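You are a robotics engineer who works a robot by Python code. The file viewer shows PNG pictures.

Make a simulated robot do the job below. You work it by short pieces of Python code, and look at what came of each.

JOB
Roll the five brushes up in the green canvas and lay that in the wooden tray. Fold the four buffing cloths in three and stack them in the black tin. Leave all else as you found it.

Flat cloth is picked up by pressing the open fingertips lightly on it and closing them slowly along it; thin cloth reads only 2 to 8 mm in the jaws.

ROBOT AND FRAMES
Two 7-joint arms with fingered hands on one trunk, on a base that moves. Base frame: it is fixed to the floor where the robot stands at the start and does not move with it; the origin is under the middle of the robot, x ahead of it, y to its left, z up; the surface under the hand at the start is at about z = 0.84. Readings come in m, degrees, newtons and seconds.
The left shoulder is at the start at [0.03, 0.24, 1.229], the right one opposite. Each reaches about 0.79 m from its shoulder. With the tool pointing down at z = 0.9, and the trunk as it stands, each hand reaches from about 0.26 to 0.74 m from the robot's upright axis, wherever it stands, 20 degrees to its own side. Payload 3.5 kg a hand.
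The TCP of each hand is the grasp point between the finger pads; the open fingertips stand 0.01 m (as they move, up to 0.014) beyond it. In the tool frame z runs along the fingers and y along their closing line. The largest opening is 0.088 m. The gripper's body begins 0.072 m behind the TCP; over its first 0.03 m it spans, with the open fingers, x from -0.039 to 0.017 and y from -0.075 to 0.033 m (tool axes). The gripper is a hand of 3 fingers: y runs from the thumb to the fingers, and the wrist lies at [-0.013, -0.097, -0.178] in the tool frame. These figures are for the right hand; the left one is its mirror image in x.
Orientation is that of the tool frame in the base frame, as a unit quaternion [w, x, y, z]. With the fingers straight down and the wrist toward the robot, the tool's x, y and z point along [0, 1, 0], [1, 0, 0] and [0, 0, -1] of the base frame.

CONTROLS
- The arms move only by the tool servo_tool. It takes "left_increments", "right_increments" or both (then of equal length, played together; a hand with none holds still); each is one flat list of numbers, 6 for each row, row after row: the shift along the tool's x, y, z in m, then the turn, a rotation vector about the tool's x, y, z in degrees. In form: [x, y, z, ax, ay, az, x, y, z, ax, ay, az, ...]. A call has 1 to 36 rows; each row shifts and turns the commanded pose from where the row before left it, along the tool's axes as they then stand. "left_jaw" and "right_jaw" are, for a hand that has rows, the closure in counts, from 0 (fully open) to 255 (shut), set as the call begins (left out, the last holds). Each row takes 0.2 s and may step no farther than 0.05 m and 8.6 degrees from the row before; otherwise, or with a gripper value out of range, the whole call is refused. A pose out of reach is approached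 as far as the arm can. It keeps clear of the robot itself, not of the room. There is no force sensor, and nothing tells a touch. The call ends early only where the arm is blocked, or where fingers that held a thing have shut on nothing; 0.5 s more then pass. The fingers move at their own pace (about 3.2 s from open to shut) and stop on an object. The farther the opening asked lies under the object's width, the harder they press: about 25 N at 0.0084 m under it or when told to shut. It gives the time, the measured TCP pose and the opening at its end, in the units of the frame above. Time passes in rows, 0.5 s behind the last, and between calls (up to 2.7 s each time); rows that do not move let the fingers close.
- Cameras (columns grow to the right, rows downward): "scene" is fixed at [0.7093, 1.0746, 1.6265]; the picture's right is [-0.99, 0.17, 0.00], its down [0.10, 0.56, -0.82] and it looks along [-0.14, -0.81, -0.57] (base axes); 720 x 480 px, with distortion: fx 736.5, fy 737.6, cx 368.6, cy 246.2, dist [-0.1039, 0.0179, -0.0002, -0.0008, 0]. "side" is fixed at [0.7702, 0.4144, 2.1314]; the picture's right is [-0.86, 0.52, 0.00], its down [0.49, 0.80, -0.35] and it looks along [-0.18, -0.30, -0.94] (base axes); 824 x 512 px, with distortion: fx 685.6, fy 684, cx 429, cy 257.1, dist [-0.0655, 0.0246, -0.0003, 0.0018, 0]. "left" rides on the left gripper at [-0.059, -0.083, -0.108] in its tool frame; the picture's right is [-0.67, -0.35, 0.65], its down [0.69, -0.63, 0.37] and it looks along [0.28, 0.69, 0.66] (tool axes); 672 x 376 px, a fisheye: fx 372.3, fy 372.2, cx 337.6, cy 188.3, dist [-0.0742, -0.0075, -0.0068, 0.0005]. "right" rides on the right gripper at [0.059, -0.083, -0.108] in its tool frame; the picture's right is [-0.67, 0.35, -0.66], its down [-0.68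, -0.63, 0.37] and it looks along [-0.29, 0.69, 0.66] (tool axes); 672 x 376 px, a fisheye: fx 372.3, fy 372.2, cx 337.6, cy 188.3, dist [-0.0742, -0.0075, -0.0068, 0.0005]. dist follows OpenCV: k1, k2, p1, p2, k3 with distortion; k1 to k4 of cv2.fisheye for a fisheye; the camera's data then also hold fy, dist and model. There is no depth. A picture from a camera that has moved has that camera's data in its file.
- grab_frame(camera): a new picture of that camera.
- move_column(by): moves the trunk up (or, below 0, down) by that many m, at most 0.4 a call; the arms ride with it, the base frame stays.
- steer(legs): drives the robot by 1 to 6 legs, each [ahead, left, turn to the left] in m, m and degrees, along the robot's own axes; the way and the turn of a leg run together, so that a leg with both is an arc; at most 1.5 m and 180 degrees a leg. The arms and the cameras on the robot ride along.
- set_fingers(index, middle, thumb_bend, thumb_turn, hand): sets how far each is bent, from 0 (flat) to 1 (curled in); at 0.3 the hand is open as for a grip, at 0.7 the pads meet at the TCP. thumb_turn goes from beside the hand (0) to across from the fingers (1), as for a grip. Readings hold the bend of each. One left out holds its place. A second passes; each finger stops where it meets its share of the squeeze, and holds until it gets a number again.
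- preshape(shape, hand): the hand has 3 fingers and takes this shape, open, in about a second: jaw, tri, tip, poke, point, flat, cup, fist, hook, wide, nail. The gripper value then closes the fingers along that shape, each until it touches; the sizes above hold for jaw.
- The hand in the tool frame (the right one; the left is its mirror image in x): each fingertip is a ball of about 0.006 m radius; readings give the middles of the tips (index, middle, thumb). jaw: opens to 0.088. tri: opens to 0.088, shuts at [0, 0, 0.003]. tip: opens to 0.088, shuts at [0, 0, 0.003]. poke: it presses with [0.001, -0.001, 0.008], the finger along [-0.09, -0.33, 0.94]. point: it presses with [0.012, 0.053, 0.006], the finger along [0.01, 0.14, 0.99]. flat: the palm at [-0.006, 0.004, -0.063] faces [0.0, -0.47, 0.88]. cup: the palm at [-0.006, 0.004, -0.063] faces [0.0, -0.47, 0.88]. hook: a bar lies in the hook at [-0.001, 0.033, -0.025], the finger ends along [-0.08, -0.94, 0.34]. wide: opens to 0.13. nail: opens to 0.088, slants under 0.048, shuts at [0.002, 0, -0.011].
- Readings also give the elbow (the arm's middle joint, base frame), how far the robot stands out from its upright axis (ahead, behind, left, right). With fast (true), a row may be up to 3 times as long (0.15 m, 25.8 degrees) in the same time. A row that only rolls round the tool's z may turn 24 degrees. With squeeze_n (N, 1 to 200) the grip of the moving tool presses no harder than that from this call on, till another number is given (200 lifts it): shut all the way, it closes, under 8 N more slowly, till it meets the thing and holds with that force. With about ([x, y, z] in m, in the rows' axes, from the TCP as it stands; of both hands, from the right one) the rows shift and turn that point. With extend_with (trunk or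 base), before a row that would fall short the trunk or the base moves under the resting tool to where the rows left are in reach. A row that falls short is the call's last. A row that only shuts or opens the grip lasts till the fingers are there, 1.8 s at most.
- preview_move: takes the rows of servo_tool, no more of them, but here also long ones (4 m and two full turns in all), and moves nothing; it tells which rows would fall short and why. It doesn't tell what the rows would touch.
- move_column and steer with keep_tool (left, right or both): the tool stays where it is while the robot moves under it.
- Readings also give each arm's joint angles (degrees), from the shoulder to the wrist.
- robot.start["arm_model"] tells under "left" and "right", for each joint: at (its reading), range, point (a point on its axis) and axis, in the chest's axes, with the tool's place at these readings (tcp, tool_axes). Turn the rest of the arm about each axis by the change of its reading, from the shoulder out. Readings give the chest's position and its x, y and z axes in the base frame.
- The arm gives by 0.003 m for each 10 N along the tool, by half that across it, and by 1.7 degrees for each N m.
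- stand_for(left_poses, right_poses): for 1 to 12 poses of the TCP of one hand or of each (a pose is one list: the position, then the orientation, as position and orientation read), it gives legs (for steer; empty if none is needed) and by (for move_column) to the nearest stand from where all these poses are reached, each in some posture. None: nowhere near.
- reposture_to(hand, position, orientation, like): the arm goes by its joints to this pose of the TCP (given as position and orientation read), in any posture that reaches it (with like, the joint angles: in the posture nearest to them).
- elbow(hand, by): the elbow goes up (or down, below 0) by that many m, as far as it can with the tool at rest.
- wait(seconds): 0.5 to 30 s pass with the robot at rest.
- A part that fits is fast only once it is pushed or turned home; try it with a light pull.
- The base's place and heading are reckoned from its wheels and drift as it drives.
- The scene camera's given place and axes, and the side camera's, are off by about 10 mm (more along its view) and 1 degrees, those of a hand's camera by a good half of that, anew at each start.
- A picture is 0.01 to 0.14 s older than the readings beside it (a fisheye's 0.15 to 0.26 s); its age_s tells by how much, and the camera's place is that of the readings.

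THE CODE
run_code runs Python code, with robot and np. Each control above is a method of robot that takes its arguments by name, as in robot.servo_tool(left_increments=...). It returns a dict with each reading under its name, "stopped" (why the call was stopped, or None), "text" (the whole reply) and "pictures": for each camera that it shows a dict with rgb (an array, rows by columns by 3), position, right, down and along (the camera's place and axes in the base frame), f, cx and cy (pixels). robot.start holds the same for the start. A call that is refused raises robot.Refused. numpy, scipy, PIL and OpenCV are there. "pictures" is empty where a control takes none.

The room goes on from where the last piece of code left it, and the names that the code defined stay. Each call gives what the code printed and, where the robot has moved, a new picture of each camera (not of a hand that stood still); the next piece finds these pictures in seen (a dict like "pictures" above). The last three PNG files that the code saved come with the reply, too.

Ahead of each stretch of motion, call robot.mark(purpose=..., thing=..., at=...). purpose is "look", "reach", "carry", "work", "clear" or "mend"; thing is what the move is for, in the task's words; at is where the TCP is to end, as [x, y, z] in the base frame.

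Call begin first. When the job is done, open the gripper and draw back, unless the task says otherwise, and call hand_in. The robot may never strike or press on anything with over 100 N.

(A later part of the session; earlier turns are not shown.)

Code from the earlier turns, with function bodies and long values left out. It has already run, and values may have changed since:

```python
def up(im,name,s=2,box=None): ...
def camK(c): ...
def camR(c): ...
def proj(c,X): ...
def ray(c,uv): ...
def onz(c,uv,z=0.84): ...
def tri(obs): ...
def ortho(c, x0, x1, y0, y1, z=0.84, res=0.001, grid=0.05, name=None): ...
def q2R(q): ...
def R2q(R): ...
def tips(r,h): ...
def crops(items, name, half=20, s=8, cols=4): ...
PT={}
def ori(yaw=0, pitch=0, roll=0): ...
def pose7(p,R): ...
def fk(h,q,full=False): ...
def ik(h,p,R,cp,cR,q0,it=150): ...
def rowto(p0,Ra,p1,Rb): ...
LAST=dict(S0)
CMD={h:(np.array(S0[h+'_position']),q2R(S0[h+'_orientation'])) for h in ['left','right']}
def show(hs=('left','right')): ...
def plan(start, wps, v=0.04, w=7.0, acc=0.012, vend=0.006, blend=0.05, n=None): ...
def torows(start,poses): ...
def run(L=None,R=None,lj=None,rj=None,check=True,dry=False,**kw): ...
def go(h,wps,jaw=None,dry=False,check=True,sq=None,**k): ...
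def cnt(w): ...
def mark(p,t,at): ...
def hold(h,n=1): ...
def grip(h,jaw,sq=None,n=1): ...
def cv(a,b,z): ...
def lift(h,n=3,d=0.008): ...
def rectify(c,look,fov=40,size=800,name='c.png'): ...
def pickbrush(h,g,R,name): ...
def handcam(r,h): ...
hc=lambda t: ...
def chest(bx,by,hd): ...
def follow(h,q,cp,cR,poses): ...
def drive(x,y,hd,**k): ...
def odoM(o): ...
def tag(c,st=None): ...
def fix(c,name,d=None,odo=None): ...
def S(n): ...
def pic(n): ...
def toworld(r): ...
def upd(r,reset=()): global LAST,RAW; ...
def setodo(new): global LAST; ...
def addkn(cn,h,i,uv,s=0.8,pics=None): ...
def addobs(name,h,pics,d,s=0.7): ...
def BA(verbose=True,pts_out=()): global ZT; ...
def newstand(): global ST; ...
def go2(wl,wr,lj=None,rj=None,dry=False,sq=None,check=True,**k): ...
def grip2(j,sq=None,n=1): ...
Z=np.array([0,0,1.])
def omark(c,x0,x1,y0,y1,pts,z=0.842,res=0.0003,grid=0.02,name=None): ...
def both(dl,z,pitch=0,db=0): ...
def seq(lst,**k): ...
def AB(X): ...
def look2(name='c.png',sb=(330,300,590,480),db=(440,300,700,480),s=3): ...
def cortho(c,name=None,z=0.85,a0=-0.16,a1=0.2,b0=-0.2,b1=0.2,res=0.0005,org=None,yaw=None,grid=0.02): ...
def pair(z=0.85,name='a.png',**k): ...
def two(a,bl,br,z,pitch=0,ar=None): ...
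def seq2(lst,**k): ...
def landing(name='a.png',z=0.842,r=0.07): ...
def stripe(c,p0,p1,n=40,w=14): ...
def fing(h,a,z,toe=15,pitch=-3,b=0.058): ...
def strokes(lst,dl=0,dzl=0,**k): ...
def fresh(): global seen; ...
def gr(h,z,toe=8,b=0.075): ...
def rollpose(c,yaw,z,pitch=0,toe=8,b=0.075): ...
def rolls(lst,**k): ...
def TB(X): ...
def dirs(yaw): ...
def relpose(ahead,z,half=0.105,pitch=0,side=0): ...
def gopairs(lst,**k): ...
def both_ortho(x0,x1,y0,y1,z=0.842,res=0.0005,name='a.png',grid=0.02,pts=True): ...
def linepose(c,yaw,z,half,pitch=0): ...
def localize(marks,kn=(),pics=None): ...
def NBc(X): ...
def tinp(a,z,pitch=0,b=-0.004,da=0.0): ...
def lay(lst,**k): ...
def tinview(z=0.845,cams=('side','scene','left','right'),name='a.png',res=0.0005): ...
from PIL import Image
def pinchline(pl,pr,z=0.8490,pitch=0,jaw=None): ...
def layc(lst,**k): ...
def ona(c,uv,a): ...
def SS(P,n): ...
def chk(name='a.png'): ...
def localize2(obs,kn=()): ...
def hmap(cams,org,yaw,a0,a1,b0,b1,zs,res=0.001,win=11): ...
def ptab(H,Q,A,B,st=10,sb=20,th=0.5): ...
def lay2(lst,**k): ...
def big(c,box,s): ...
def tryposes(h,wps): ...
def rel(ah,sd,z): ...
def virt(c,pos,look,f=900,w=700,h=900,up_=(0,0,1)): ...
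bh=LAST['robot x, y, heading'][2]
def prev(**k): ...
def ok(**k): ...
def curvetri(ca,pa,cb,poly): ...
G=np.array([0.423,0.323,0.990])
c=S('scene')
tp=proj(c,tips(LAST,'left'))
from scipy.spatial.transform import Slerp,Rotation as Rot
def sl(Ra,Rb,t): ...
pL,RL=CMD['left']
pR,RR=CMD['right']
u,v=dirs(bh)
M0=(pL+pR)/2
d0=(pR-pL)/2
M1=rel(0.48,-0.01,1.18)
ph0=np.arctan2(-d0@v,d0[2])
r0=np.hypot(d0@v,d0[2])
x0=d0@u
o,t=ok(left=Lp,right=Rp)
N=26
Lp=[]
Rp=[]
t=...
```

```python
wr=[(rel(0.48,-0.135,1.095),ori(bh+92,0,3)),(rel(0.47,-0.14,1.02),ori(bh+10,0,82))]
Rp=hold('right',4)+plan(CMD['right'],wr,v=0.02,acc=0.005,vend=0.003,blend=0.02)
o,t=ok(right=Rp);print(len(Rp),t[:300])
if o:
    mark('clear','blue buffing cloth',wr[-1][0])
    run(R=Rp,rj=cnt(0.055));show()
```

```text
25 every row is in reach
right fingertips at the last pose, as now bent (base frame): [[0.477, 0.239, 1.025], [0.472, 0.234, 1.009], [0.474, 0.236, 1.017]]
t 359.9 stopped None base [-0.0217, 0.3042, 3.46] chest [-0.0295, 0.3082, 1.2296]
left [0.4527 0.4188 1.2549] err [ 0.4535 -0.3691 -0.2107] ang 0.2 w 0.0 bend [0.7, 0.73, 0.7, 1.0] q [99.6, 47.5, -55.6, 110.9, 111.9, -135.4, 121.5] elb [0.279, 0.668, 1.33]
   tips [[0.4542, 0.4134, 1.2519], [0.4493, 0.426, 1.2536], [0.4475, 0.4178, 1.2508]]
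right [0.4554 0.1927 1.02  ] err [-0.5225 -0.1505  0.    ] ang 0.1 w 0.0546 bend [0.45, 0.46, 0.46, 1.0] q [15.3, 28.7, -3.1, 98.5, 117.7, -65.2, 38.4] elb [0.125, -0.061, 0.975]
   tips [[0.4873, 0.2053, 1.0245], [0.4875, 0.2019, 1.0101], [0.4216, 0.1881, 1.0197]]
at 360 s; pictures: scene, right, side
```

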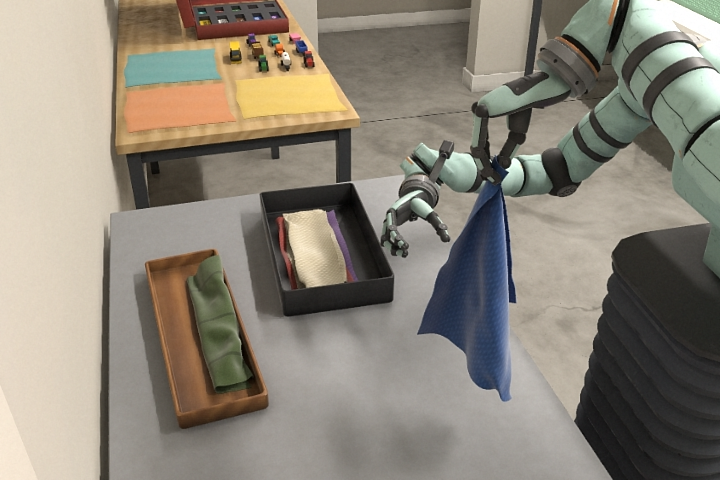

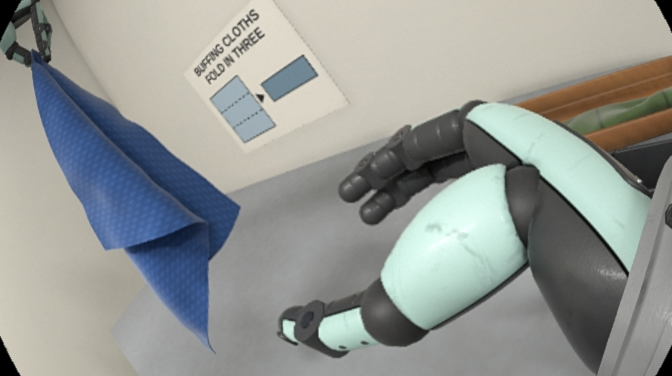

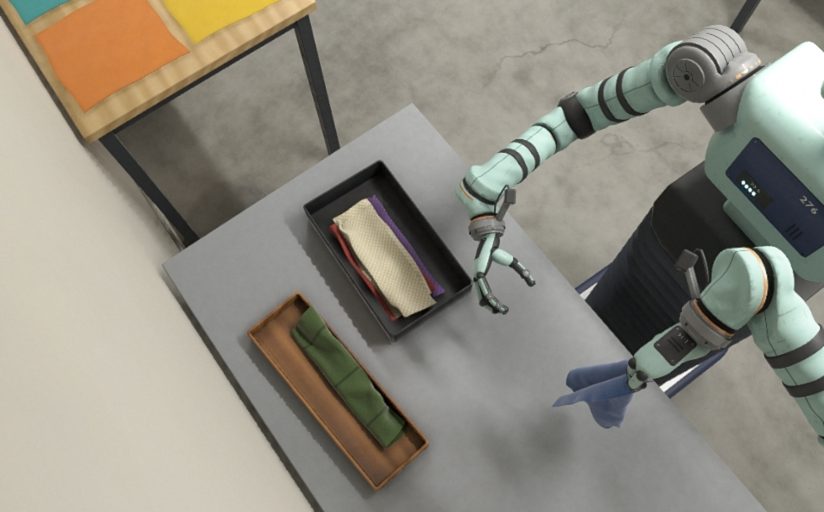

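```python
fresh();PB5={k:S(k) for k in seen};L_,R_,Sc,Sd=[PB5[k] for k in('left','right','scene','side')]
crops([(Sc,(470,290),'sc'),(Sd,(600,390),'sd')],'a.png',half=125,s=3,cols=2)
Image.fromarray(np.hstack([virt(R_,None,[0.47,0.41,1.06],f=750,w=700),virt(L_,None,[0.46,0.41,1.09],f=700,w=800,up_=(1,0,0))])).save('b.png')
crops([(R_,(110,240),'R'),(R_,(225,215),'R'),(R_,(205,335),'R'),(Sc,(510,298),'sc'),(Sc,(425,330),'sc'),(Sc,(503,395),'sc')],'c.png',half=30,s=7,cols=3)
```

```text
at 363 s; pictures: a.png, b.png, c.png
```

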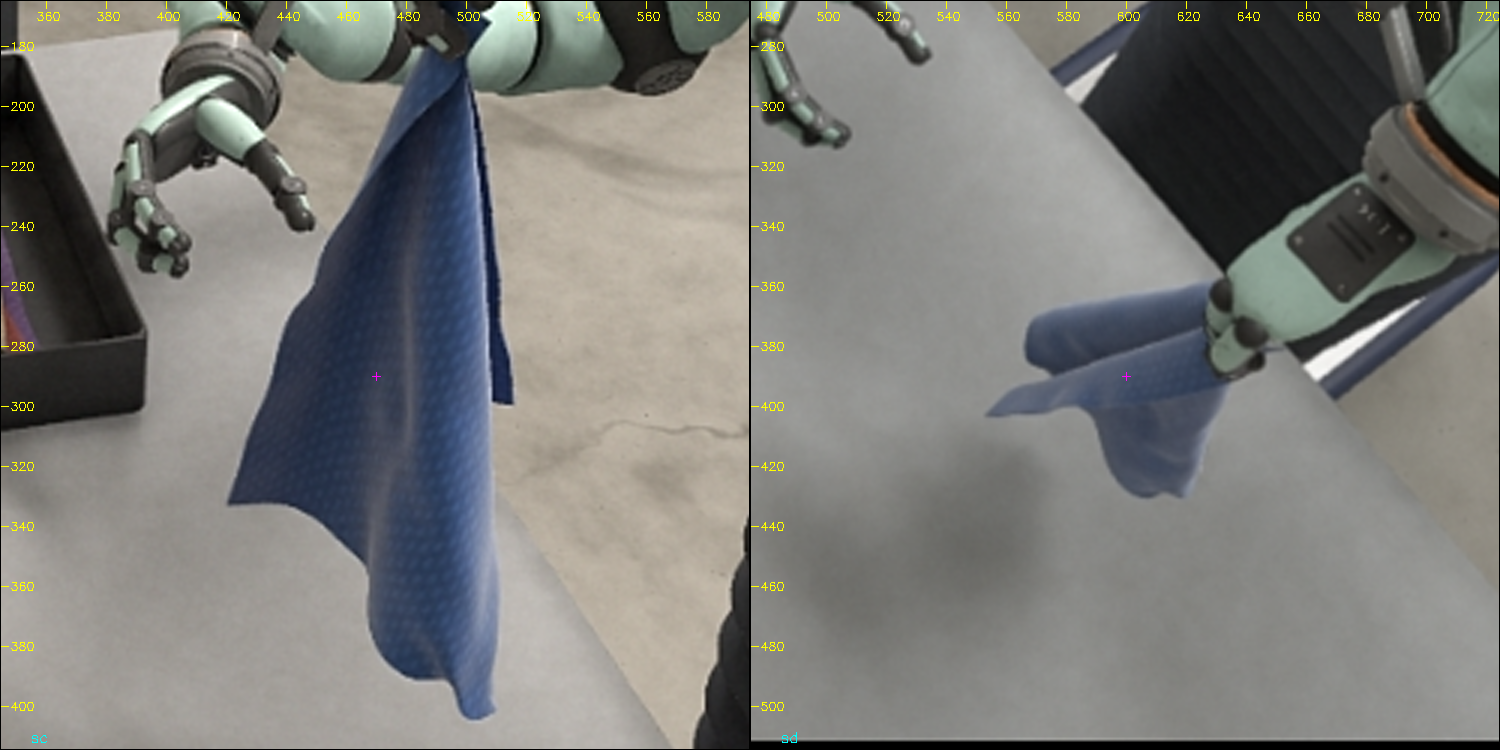

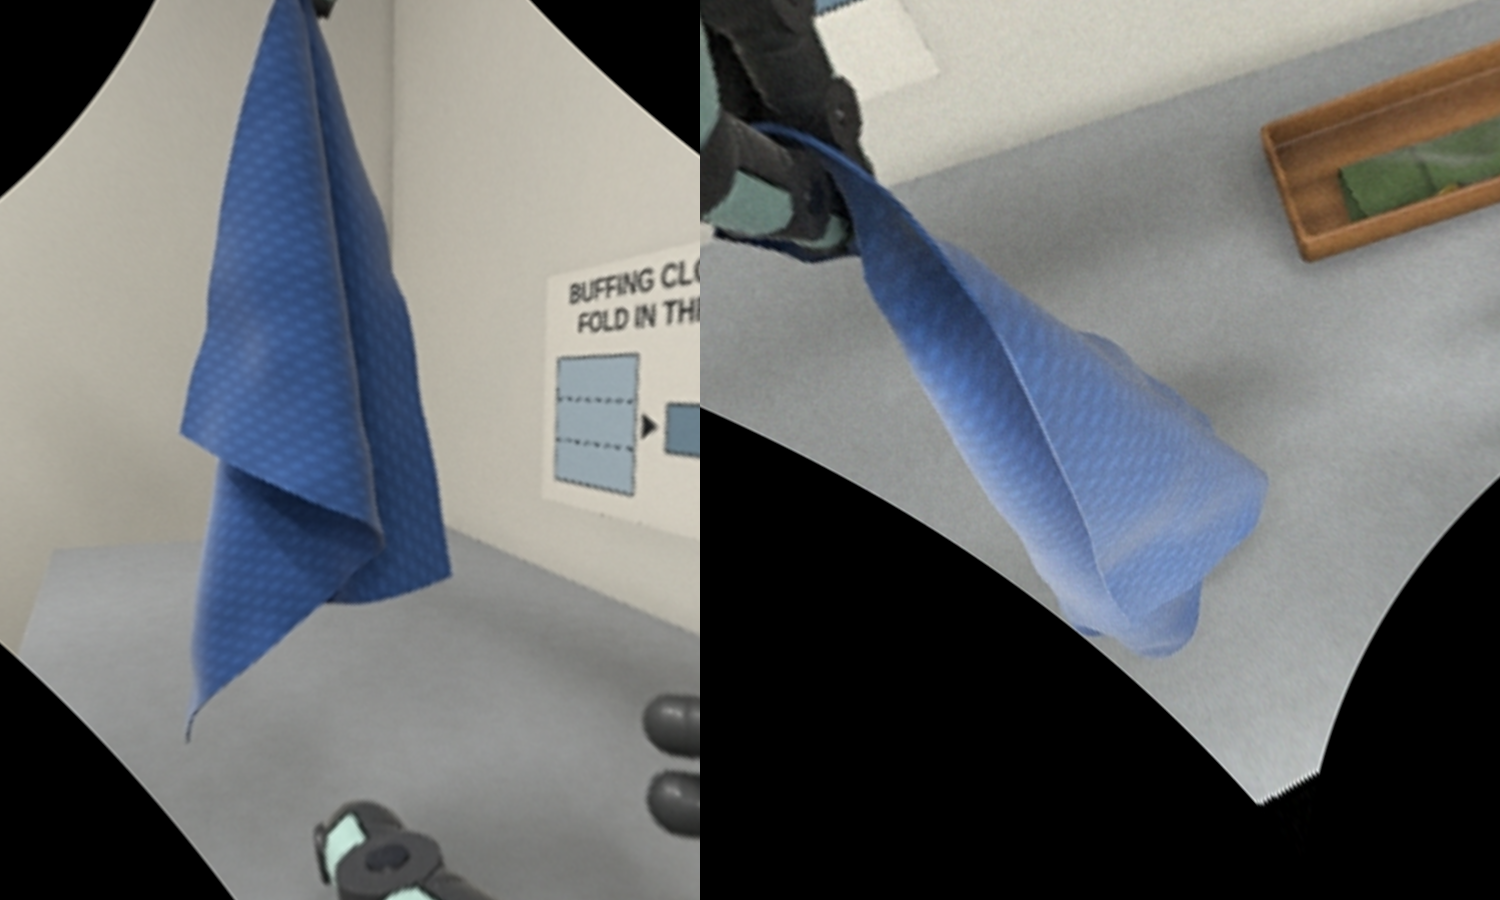

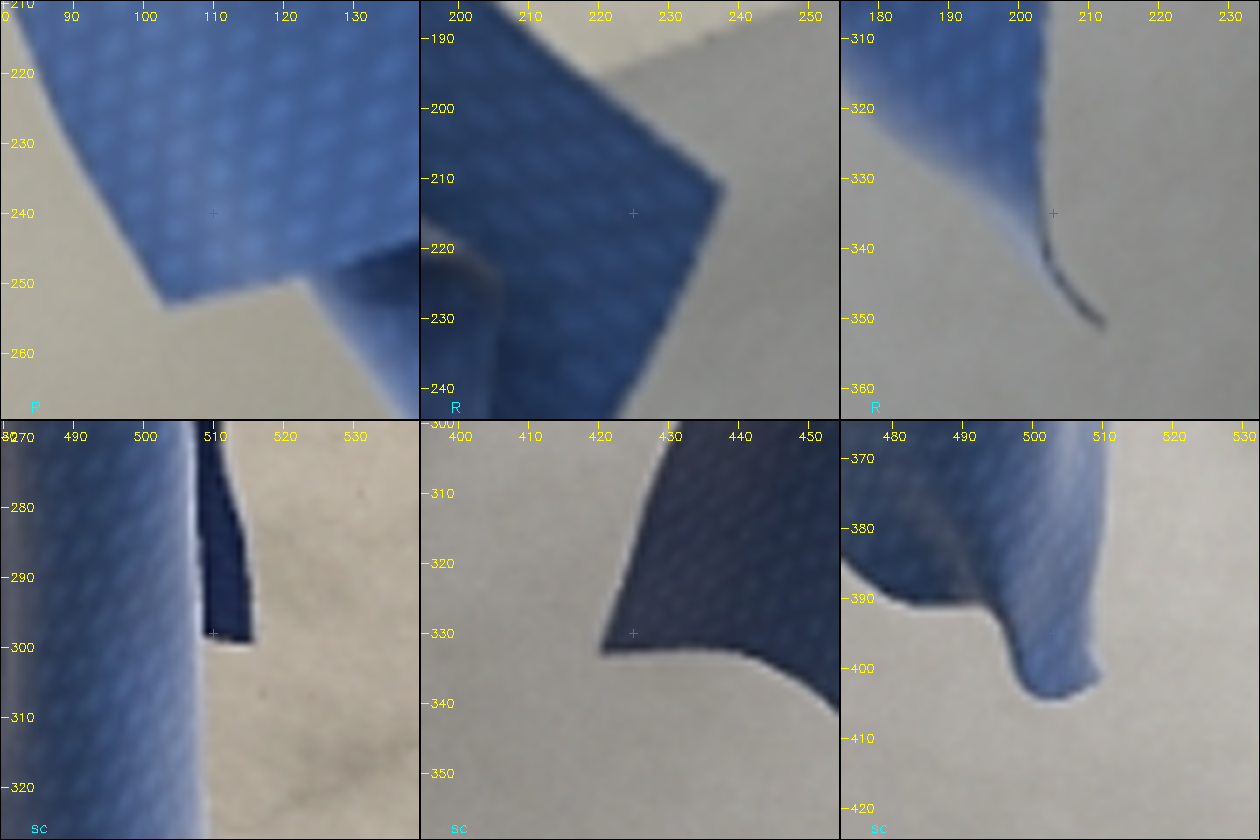

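```python
for nm,a,b in [('near',(103,253.7),(516,299.5)),('far',(238.3,211),(420,333)),('A',(212.5,351.5),(510,401.5))]:
    X,e=tri([(R_,a),(Sc,b)]);print(nm,X.round(4),np.round(e,4),proj(Sd,X).round(0),np.linalg.norm(X-LAST['left_position']).round(3));PT['b2_'+nm]=X
X,e=tri([(R_,(206,225)),(Sd,(567,378))]);print('fold',X.round(4),np.round(e,4))
print(proj(L_,PT['b2_near']),proj(L_,PT['b2_far']))
for p in [(123,249),(150,240),(180,228)]:
    d=ray(R_,p)[0]
    print(p,[ (R_['position']+d*t).round(3).tolist() for t in (0.25,0.28,0.31)])
Image.fromarray(big(L_,(330,180,560,376),4)).save('a.png')
```

```text
near [0.3946 0.4048 1.0691] [0.0001 0.0001] [[627. 375.]] 0.195
far [0.5064 0.3774 1.0085] [0.0007 0.0007] [[552. 403.]] 0.256
A [0.3942 0.4329 0.92  ] [0.0016 0.0016] [[613. 404.]] 0.34
fold [0.469  0.3568 1.0272] [0.002 0.002]
[[583.8277 356.2645]] [[568.1042 244.0429]]
(123, 249) [[0.408, 0.33, 1.066], [0.409, 0.36, 1.063], [0.411, 0.389, 1.06]]
(150, 240) [[0.426, 0.327, 1.056], [0.43, 0.357, 1.052], [0.433, 0.386, 1.048]]
(180, 228) [[0.447, 0.322, 1.047], [0.453, 0.351, 1.042], [0.459, 0.38, 1.036]]
at 363 s; pictures: a.png
```

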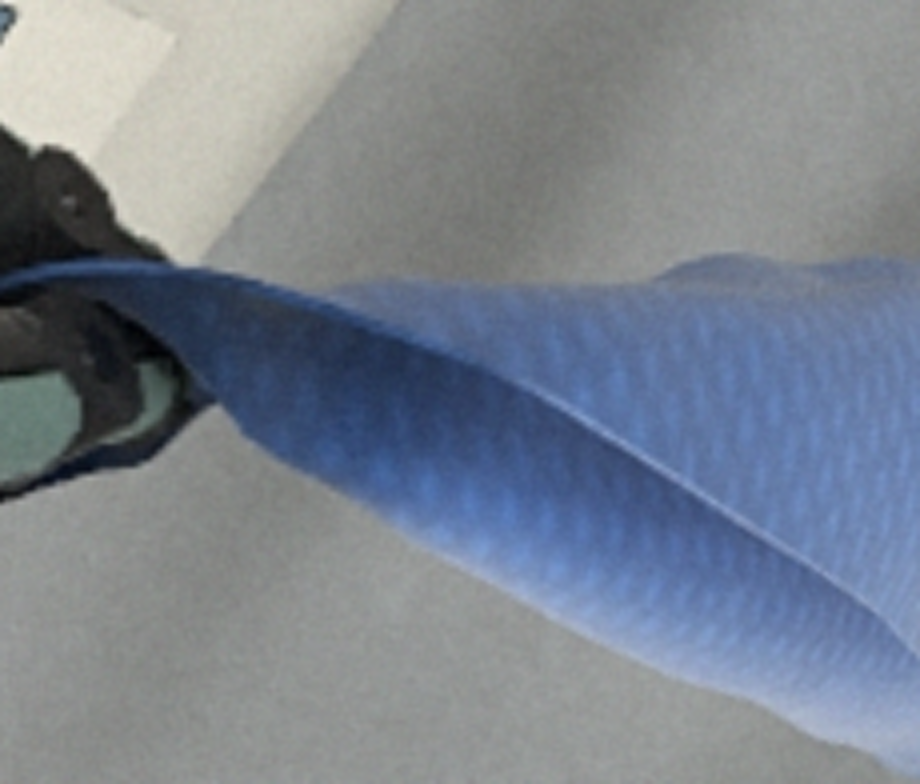

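```python
for th,ah,sd,z,p,ro in [(50,0.54,0.03,1.255,10,10),(60,0.54,0.03,1.255,10,10),(70,0.54,0.03,1.255,10,10),(60,0.54,0.08,1.255,10,10),(60,0.56,0.06,1.24,0,10),(75,0.56,0.06,1.24,0,20),(90,0.56,0.06,1.24,0,20)]:
    w=plan(CMD['left'],[(rel(ah,sd,z),ori(bh+th,p,ro))]);print(th,ah,sd,z,p,ro,prev(left=w)[:170].split('\nleft fing')[0])
for yw_,ro in [(-50,70),(-65,70),(-80,70),(-95,70)]:
    R=ori(bh+yw_,0,ro);T=rel(0.525,0.0,1.075);w=plan(CMD['right'],[(T-0.08*R[:,2],R),(T,R)]);print(yw_,ro,prev(right=w)[:170].split('\nright fing')[0])
```

```text
50 0.54 0.03 1.255 10 10 every row is in reach
60 0.54 0.03 1.255 10 10 every row is in reach
70 0.54 0.03 1.255 10 10 left hand would fall short: row 12 (row 12: the arm would meet the robot's body; short by 0.005 m and 4.0 degrees; the last pose is in reach with the trunk moved by 0.1 m
60 0.54 0.08 1.255 10 10 every row is in reach
60 0.56 0.06 1.24 0 10 every row is in reach
75 0.56 0.06 1.24 0 20 left hand would fall short: row 12, 13 (row 12: the arm would meet the robot's body; short by 0.005 m and 5.0 degrees; no clear posture reaches the last pose from here; i
90 0.56 0.06 1.24 0 20 left hand would fall short: row 12, 13, 14, 15 (row 12: joint 5 at its end (1 is at the shoulder); short by 0.005 m and 7.0 degrees; no clear posture reaches the last pos
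-50 70 every row is in reach
-65 70 every row is in reach
-80 70 every row is in reach
-95 70 right hand would fall short: row 17 (row 17: the arm would meet the robot's body; short by 0.014 m and 5.0 degrees; another posture of the arm reaches the last pose; with
at 363 s; pictures: scene, side
```

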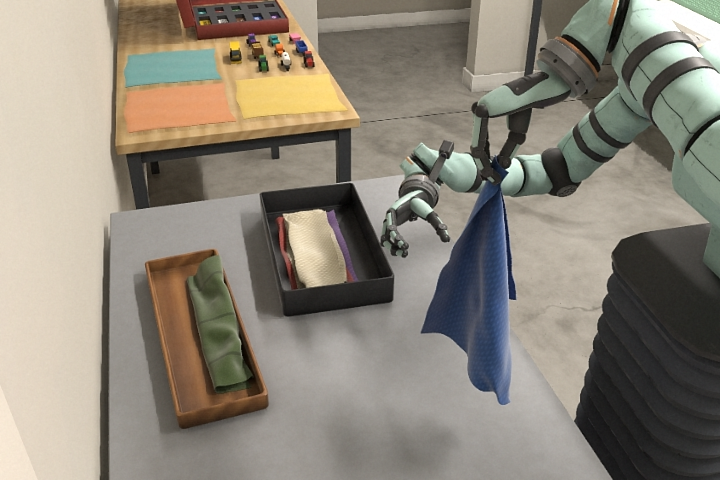

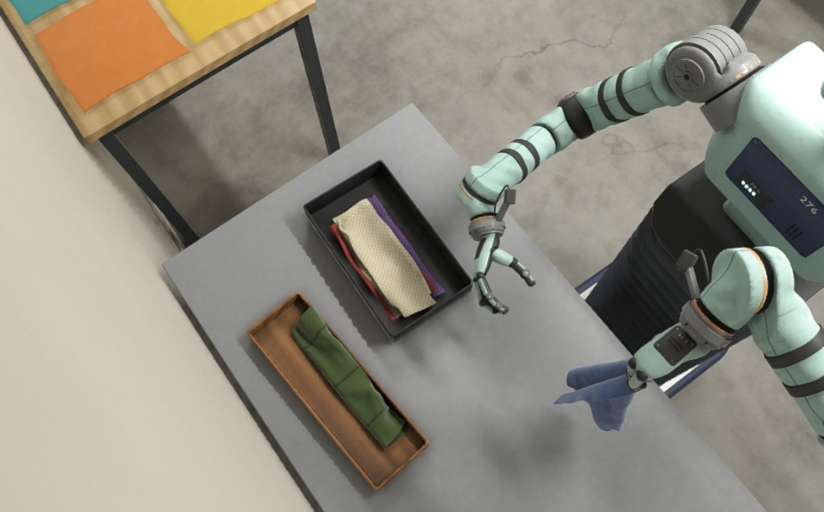

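```python
wl=[(rel(0.55,0.06,1.255),ori(bh+58,10,10))];wr=[(rel(0.455,-0.035,1.09),ori(bh-62,0,72))]
kw=dict(v=0.016,acc=0.002,vend=0.001);n=18
Lp=plan(CMD['left'],wl,n=n,**kw);Rp=plan(CMD['right'],wr,n=n,**kw)
o,t=ok(left=Lp,right=Rp);print(t[:200])
for h,P_ in(('left',Lp),('right',Rp)):
    rows=np.array(torows(CMD[h],P_)).reshape(-1,6);print(np.linalg.norm(rows[:,3:],axis=1).max().round(1),np.linalg.norm(rows[:,:3],axis=1).max().round(3),P_[-1][0].round(3))
if o:
    mark('reach','blue buffing cloth',wr[0][0])
    run(L=Lp,R=Rp,rj=cnt(0.04));show()
```

```text
every row is in reach
left fingertips at the last pose, as now bent (base frame): [[0.538, 0.44, 1.252], [0.525, 0.441, 1.254], [0.532, 0.436, 1.251]]
right fingertips at the last pose, as now bent (b
5.7 0.007 [0.524 0.397 1.255]
6.8 0.012 [0.435 0.297 1.09 ]
t 368.3 stopped None base [-0.0217, 0.3042, 3.46] chest [-0.0289, 0.3081, 1.2294]
left [0.5243 0.3973 1.2555] err [0.6237 0.0159 0.5   ] ang 0.1 w 0.0 bend [0.7, 0.73, 0.7, 1.0] q [128.3, 17.7, -105.9, 51.4, 147.6, -139.7, 152.4] elb [0.267, 0.479, 1.408]
   tips [[0.5308, 0.397, 1.2519], [0.5163, 0.3982, 1.2542], [0.5238, 0.3916, 1.2504]]
right [0.435  0.2962 1.0893] err [ 0.3971 -0.5138 -0.7   ] ang 0.2 w 0.0397 bend [0.52, 0.52, 0.52, 1.0] q [54.6, 27.4, -67.5, 128.4, 93.8, 153.7, -87.1] elb [0.284, 0.014, 1.07]
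   tips [[0.4522, 0.2764, 1.0932], [0.4484, 0.2737, 1.0784], [0.4222, 0.3205, 1.0886]]
at 368 s; pictures: scene, right, left, side
```

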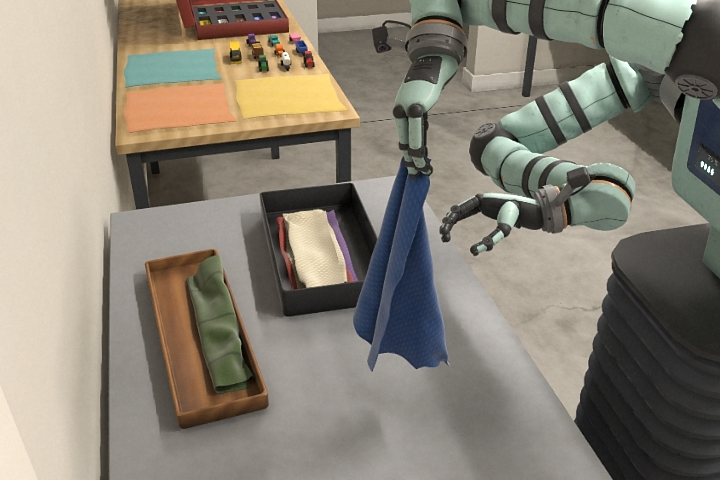

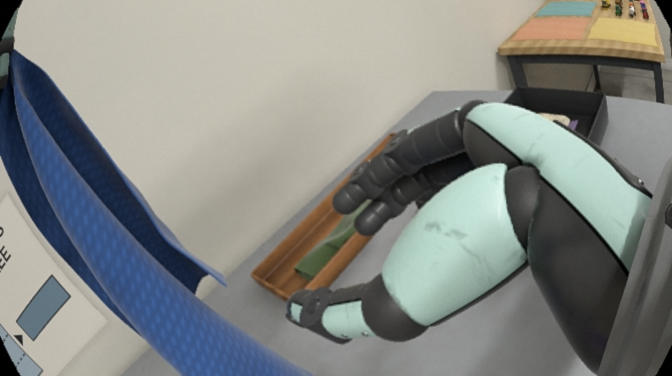

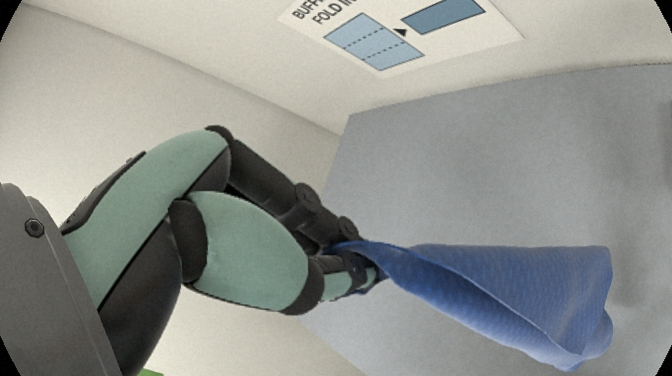

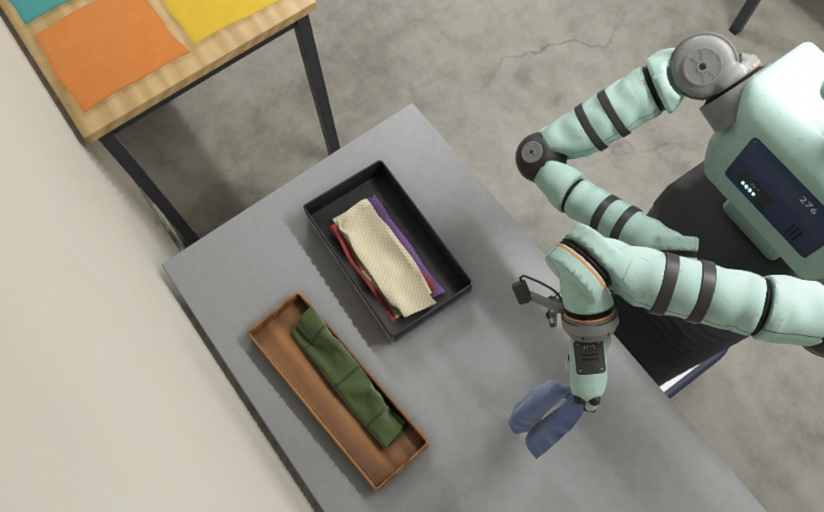

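```python
fresh();PB6={k:S(k) for k in seen};L_,R_,Sc,Sd=[PB6[k] for k in('left','right','scene','side')]
crops([(R_,(205,270),'R'),(L_,(565,330),'L')],'a.png',half=55,s=7,cols=2)
Image.fromarray(np.hstack([virt(R_,None,[0.52,0.36,1.09],f=650,w=800),virt(L_,None,[0.51,0.37,1.09],f=900,w=800,up_=(1,0,0))])).save('b.png')
```

```text
at 369 s; pictures: a.png, b.png
```

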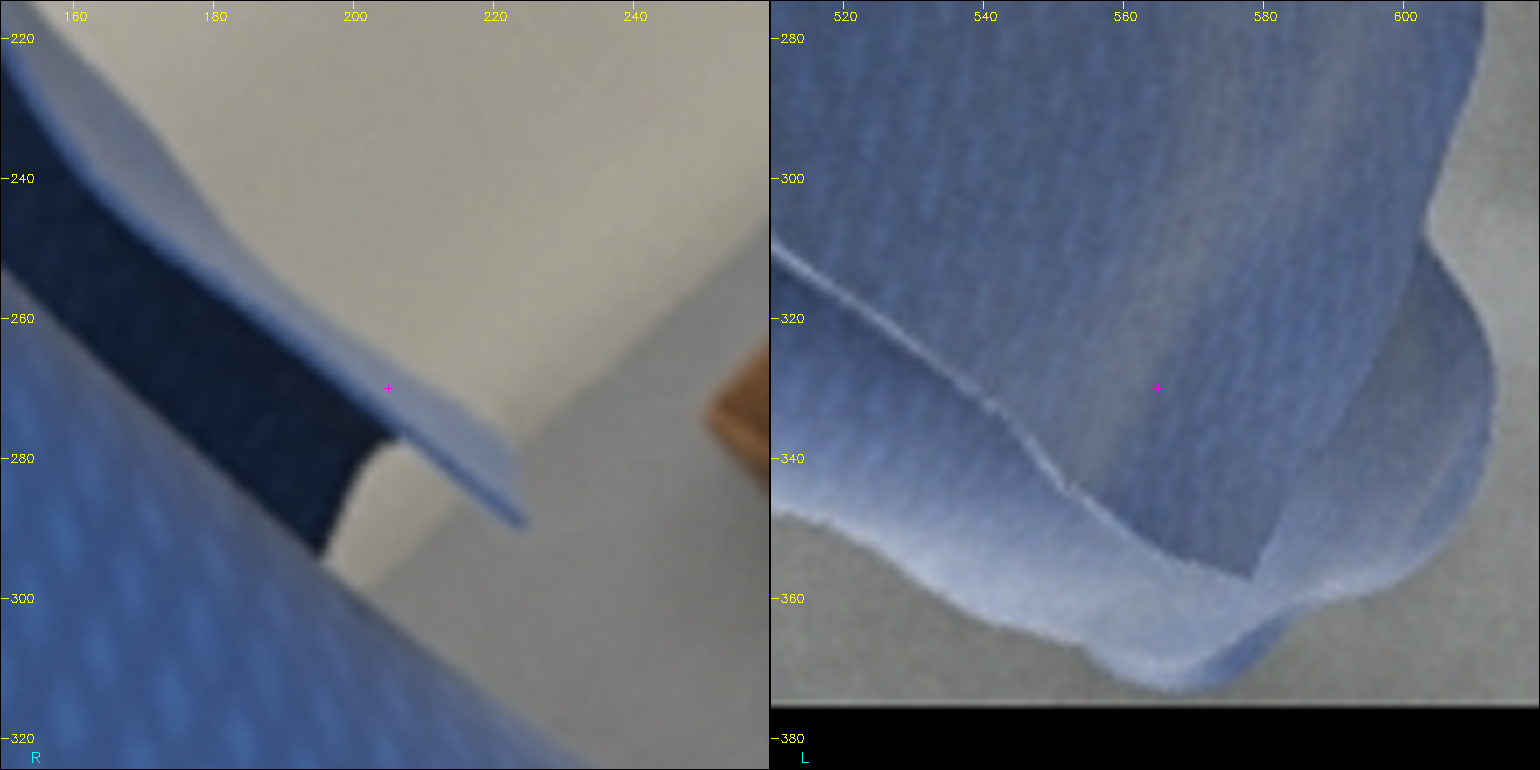

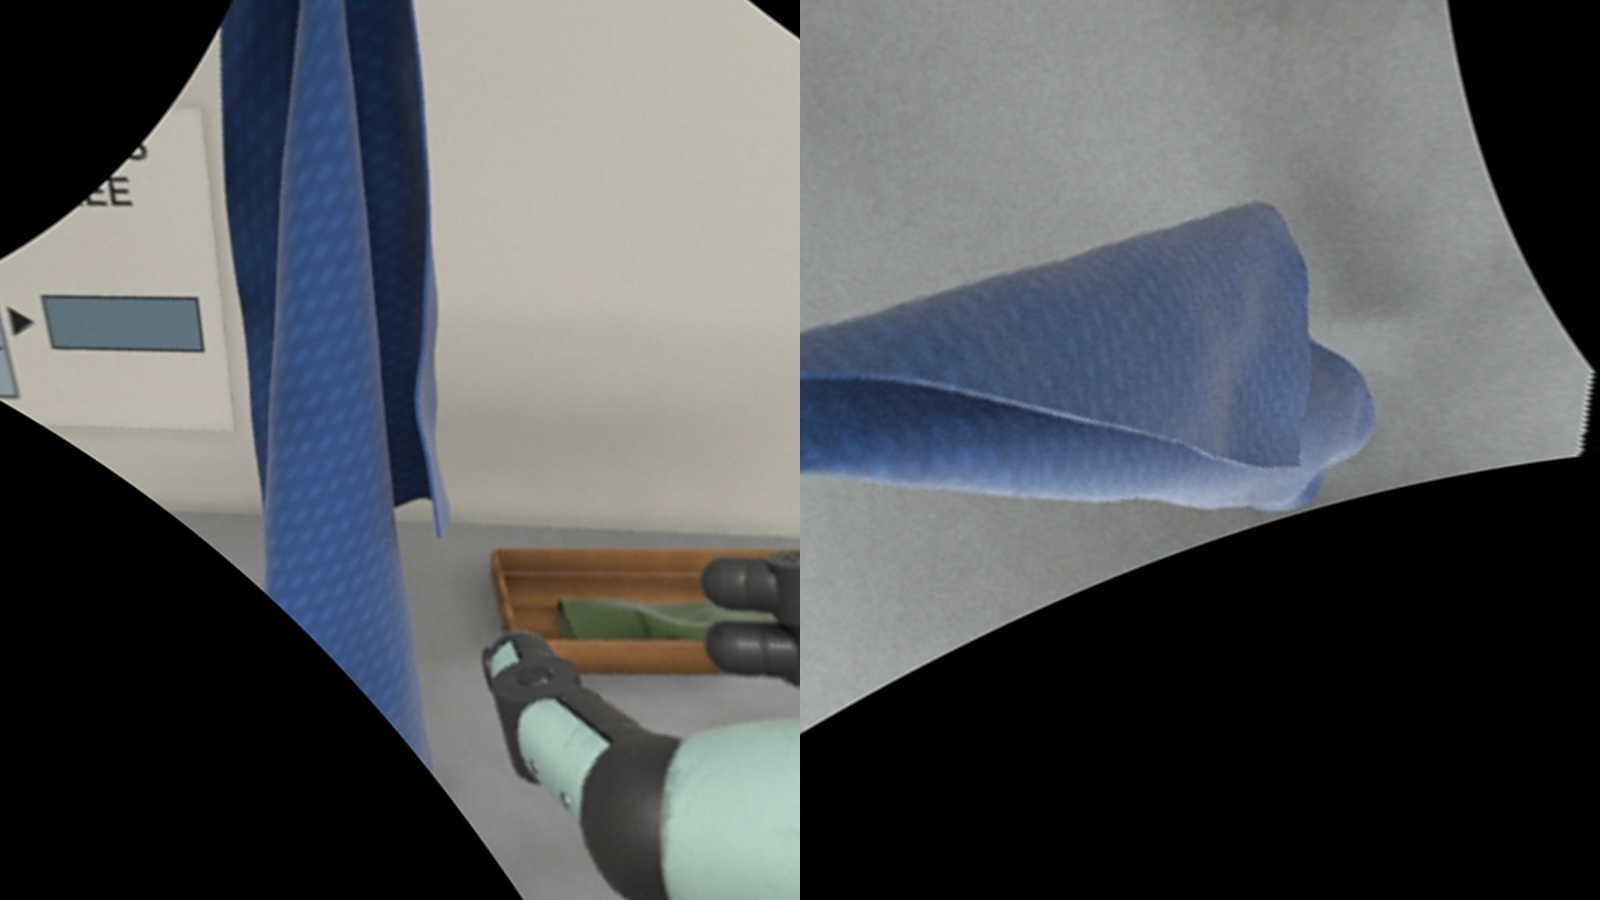

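```python
D,e=tri([(R_,(224.8,290)),(L_,(578.3,357.3))]);print('D',D.round(4),np.round(e,4),np.linalg.norm(D-LAST['left_position']))
for p in [(566,354),(552,344),(540,332),(520,317)]: print('short',curvetri(L_,p,R_,[(224.8,290),(207,277),(180,255),(163,241),(150,220),(130,190),(100,150)]))
for p in [(583,346),(590,335),(598,322),(603,308)]: print('long',curvetri(L_,p,R_,[(224.8,290),(224,282),(221,276),(210,275)]))
for p in [(510,347),(540,363),(565,372)]: print('ridge',curvetri(L_,p,R_,[(30,180),(80,260),(130,320),(180,375)]),curvetri(L_,p,R_,[(50,140),(100,200),(150,255),(200,300),(240,325),(300,372)]))
print('cam',R_['position'].round(3),(D-R_['position'])/np.linalg.norm(D-R_['position']))
X,e=tri([(Sc,(448,366)),(L_,(570,372))]);print(X.round(3),np.round(e,4))
```

```text
D [0.5035 0.3448 1.0674] [0.0004 0.0004] 0.1963637247149745
short (array([0.5062, 0.3493, 1.0929]), 0.0001, array([189.2, 262.5]))
short (array([0.5134, 0.3518, 1.1257]), 0.0, array([147.4, 216.1]))
short (array([0.5207, 0.352 , 1.1533]), 0.0001, array([117.2, 172.9]))
short (array([0.5262, 0.3563, 1.1706]), 0.0029, array([100., 150.]))
long (array([0.5132, 0.3442, 1.0735]), 0.0, array([214.3, 275.4]))
long (array([0.5218, 0.344 , 1.0678]), 0.0, array([216.8, 275.6]))
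long (array([0.5319, 0.3456, 1.0536]), 0.0, array([224.3, 285.3]))
long (array([0.5429, 0.3486, 1.0445]), 0.0, array([224.8, 289.5]))
ridge (array([0.4941, 0.3962, 1.0946]), 0.0001, array([131. , 321.1])) (array([0.5062, 0.3663, 1.1532]), 0.0001, array([ 96.5, 195.8]))
ridge (array([0.483 , 0.39  , 1.0537]), 0.0082, array([180., 375.])) (array([0.4961, 0.3605, 1.1076]), 0.0, array([159.3, 263.4]))
ridge (array([0.4813, 0.3758, 1.0538]), 0.0211, array([180., 375.])) (array([0.4882, 0.3521, 1.0608]), 0.0001, array([229.7, 318.6]))
cam [0.322 0.325 1.174] [ 0.8583  0.0957 -0.5042]
[0.466 0.38  0.946] [0.0013 0.0013]
at 369 s; pictures: none, as the robot has not moved
```

```python
Rr=ori(bh-62,0,76);off=Rr@np.array([0,-0.0215,0.003])
th=[np.array([0.465,0.347,1.090]),np.array([0.495,0.3535,1.088]),np.array([0.5185,0.356,1.086])]
wr=[(p-off,Rr) for p in th];print([w[0].round(4) for w in wr])
mark('reach','blue buffing cloth',wr[-1][0])
go('right',wr,jaw=cnt(0.03),v=0.014,acc=0.003,vend=0.002,blend=0.015);show();fresh()
crops([(S('right'),(320,250),'R',proj(S('right'),LAST['right_position'])),(S('left'),(565,310),'L',proj(S('left'),tips(LAST,'right')))],'a.png',half=90,s=4,cols=2)
```

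```text
[array([0.4737, 0.3271, 1.0907]), array([0.5037, 0.3336, 1.0887]), array([0.5272, 0.3361, 1.0867])]
t 371.1 stopped None base [-0.0217, 0.3042, 3.46] chest [-0.0287, 0.3084, 1.2301]
left [0.5244 0.3974 1.2554] err [0.7337 0.1159 0.4   ] ang 0.1 w 0.0 bend [0.7, 0.73, 0.7, 1.0] q [128.3, 17.7, -105.9, 51.6, 147.5, -139.6, 152.4] elb [0.267, 0.48, 1.409]
   tips [[0.5309, 0.3971, 1.2518], [0.5164, 0.3983, 1.2541], [0.5239, 0.3917, 1.2503]]
right [0.5283 0.3359 1.0865] err [ 1.0221 -0.2112 -0.2258] ang 0.4 w 0.0286 bend [0.56, 0.57, 0.58, 1.0] q [56.9, 21.4, -61.7, 105.9, 117.6, 119.9, -60.8] elb [0.292, 0.046, 1.073]
   tips [[0.5432, 0.3201, 1.0908], [0.5392, 0.3174, 1.0766], [0.52, 0.3556, 1.0865]]
at 371 s; pictures: scene, right, side, a.png
```

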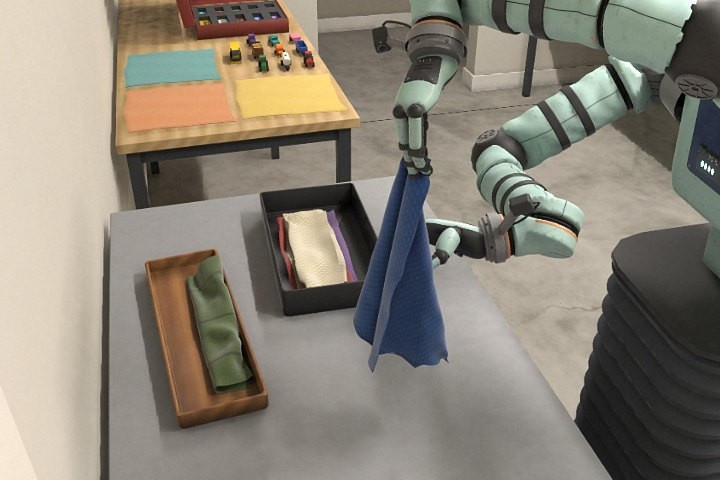

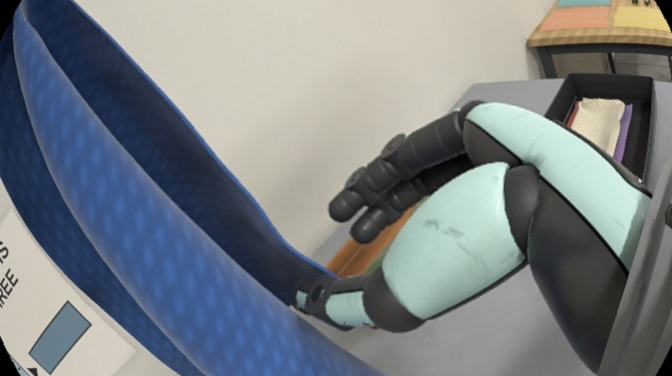

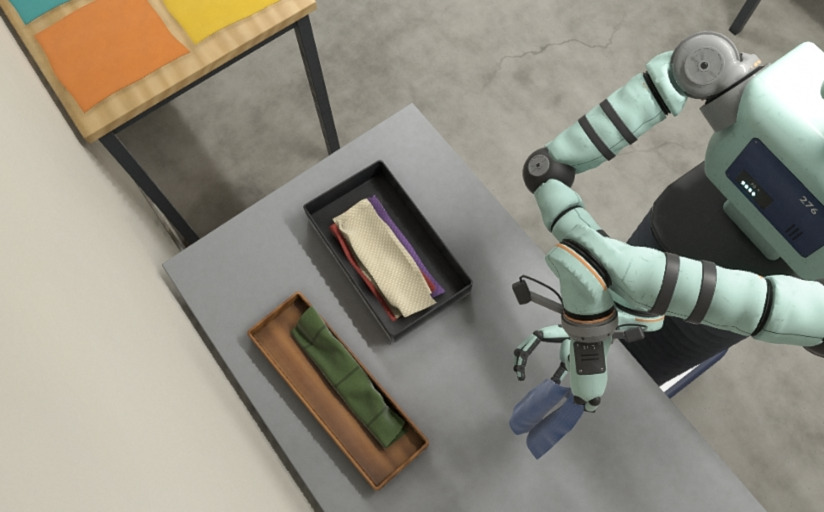

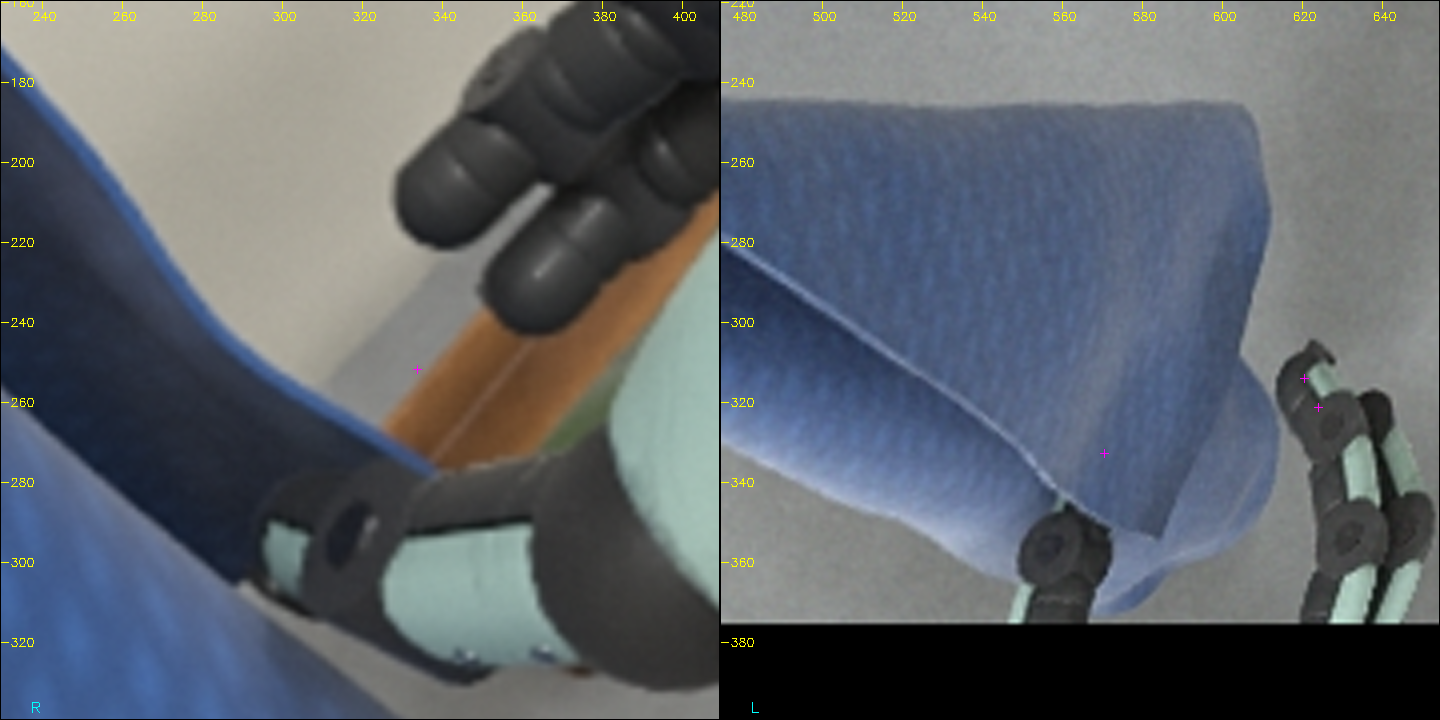

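```python
p0=CMD['right'][0];d=-0.008*Rr[:,1]+0.002*Rr[:,2]
mark('work','blue buffing cloth',p0+d)
run(R=[(p0+d*k/4,Rr) for k in (1,2,3,4,4,4)],rj=255,squeeze_n=15);show();fresh()
crops([(S('right'),(320,250),'R',proj(S('right'),LAST['right_position'])),(S('left'),(565,310),'L',proj(S('left'),tips(LAST,'right')))],'a.png',half=90,s=4,cols=2)
```

```text
t 372.8 stopped None base [-0.0217, 0.3042, 3.46] chest [-0.0288, 0.3084, 1.2301]
left [0.5244 0.3975 1.2555] err [0.7337 0.2159 0.5   ] ang 0.1 w 0.0 bend [0.7, 0.73, 0.7, 1.0] q [128.3, 17.7, -105.9, 51.6, 147.6, -139.6, 152.4] elb [0.267, 0.48, 1.409]
   tips [[0.5309, 0.3972, 1.2519], [0.5164, 0.3984, 1.2542], [0.5239, 0.3918, 1.2504]]
right [0.5255 0.3434 1.0863] err [ 0.812  -0.598   0.0581] ang 0.4 w 0.0 bend [0.69, 0.71, 0.7, 1.0] q [57.2, 20.1, -62.0, 105.2, 116.7, 120.8, -61.3] elb [0.292, 0.053, 1.073]
   tips [[0.5318, 0.3428, 1.0912], [0.5277, 0.3424, 1.075], [0.5249, 0.3522, 1.0854]]
at 373 s; pictures: scene, right, side, a.png
```

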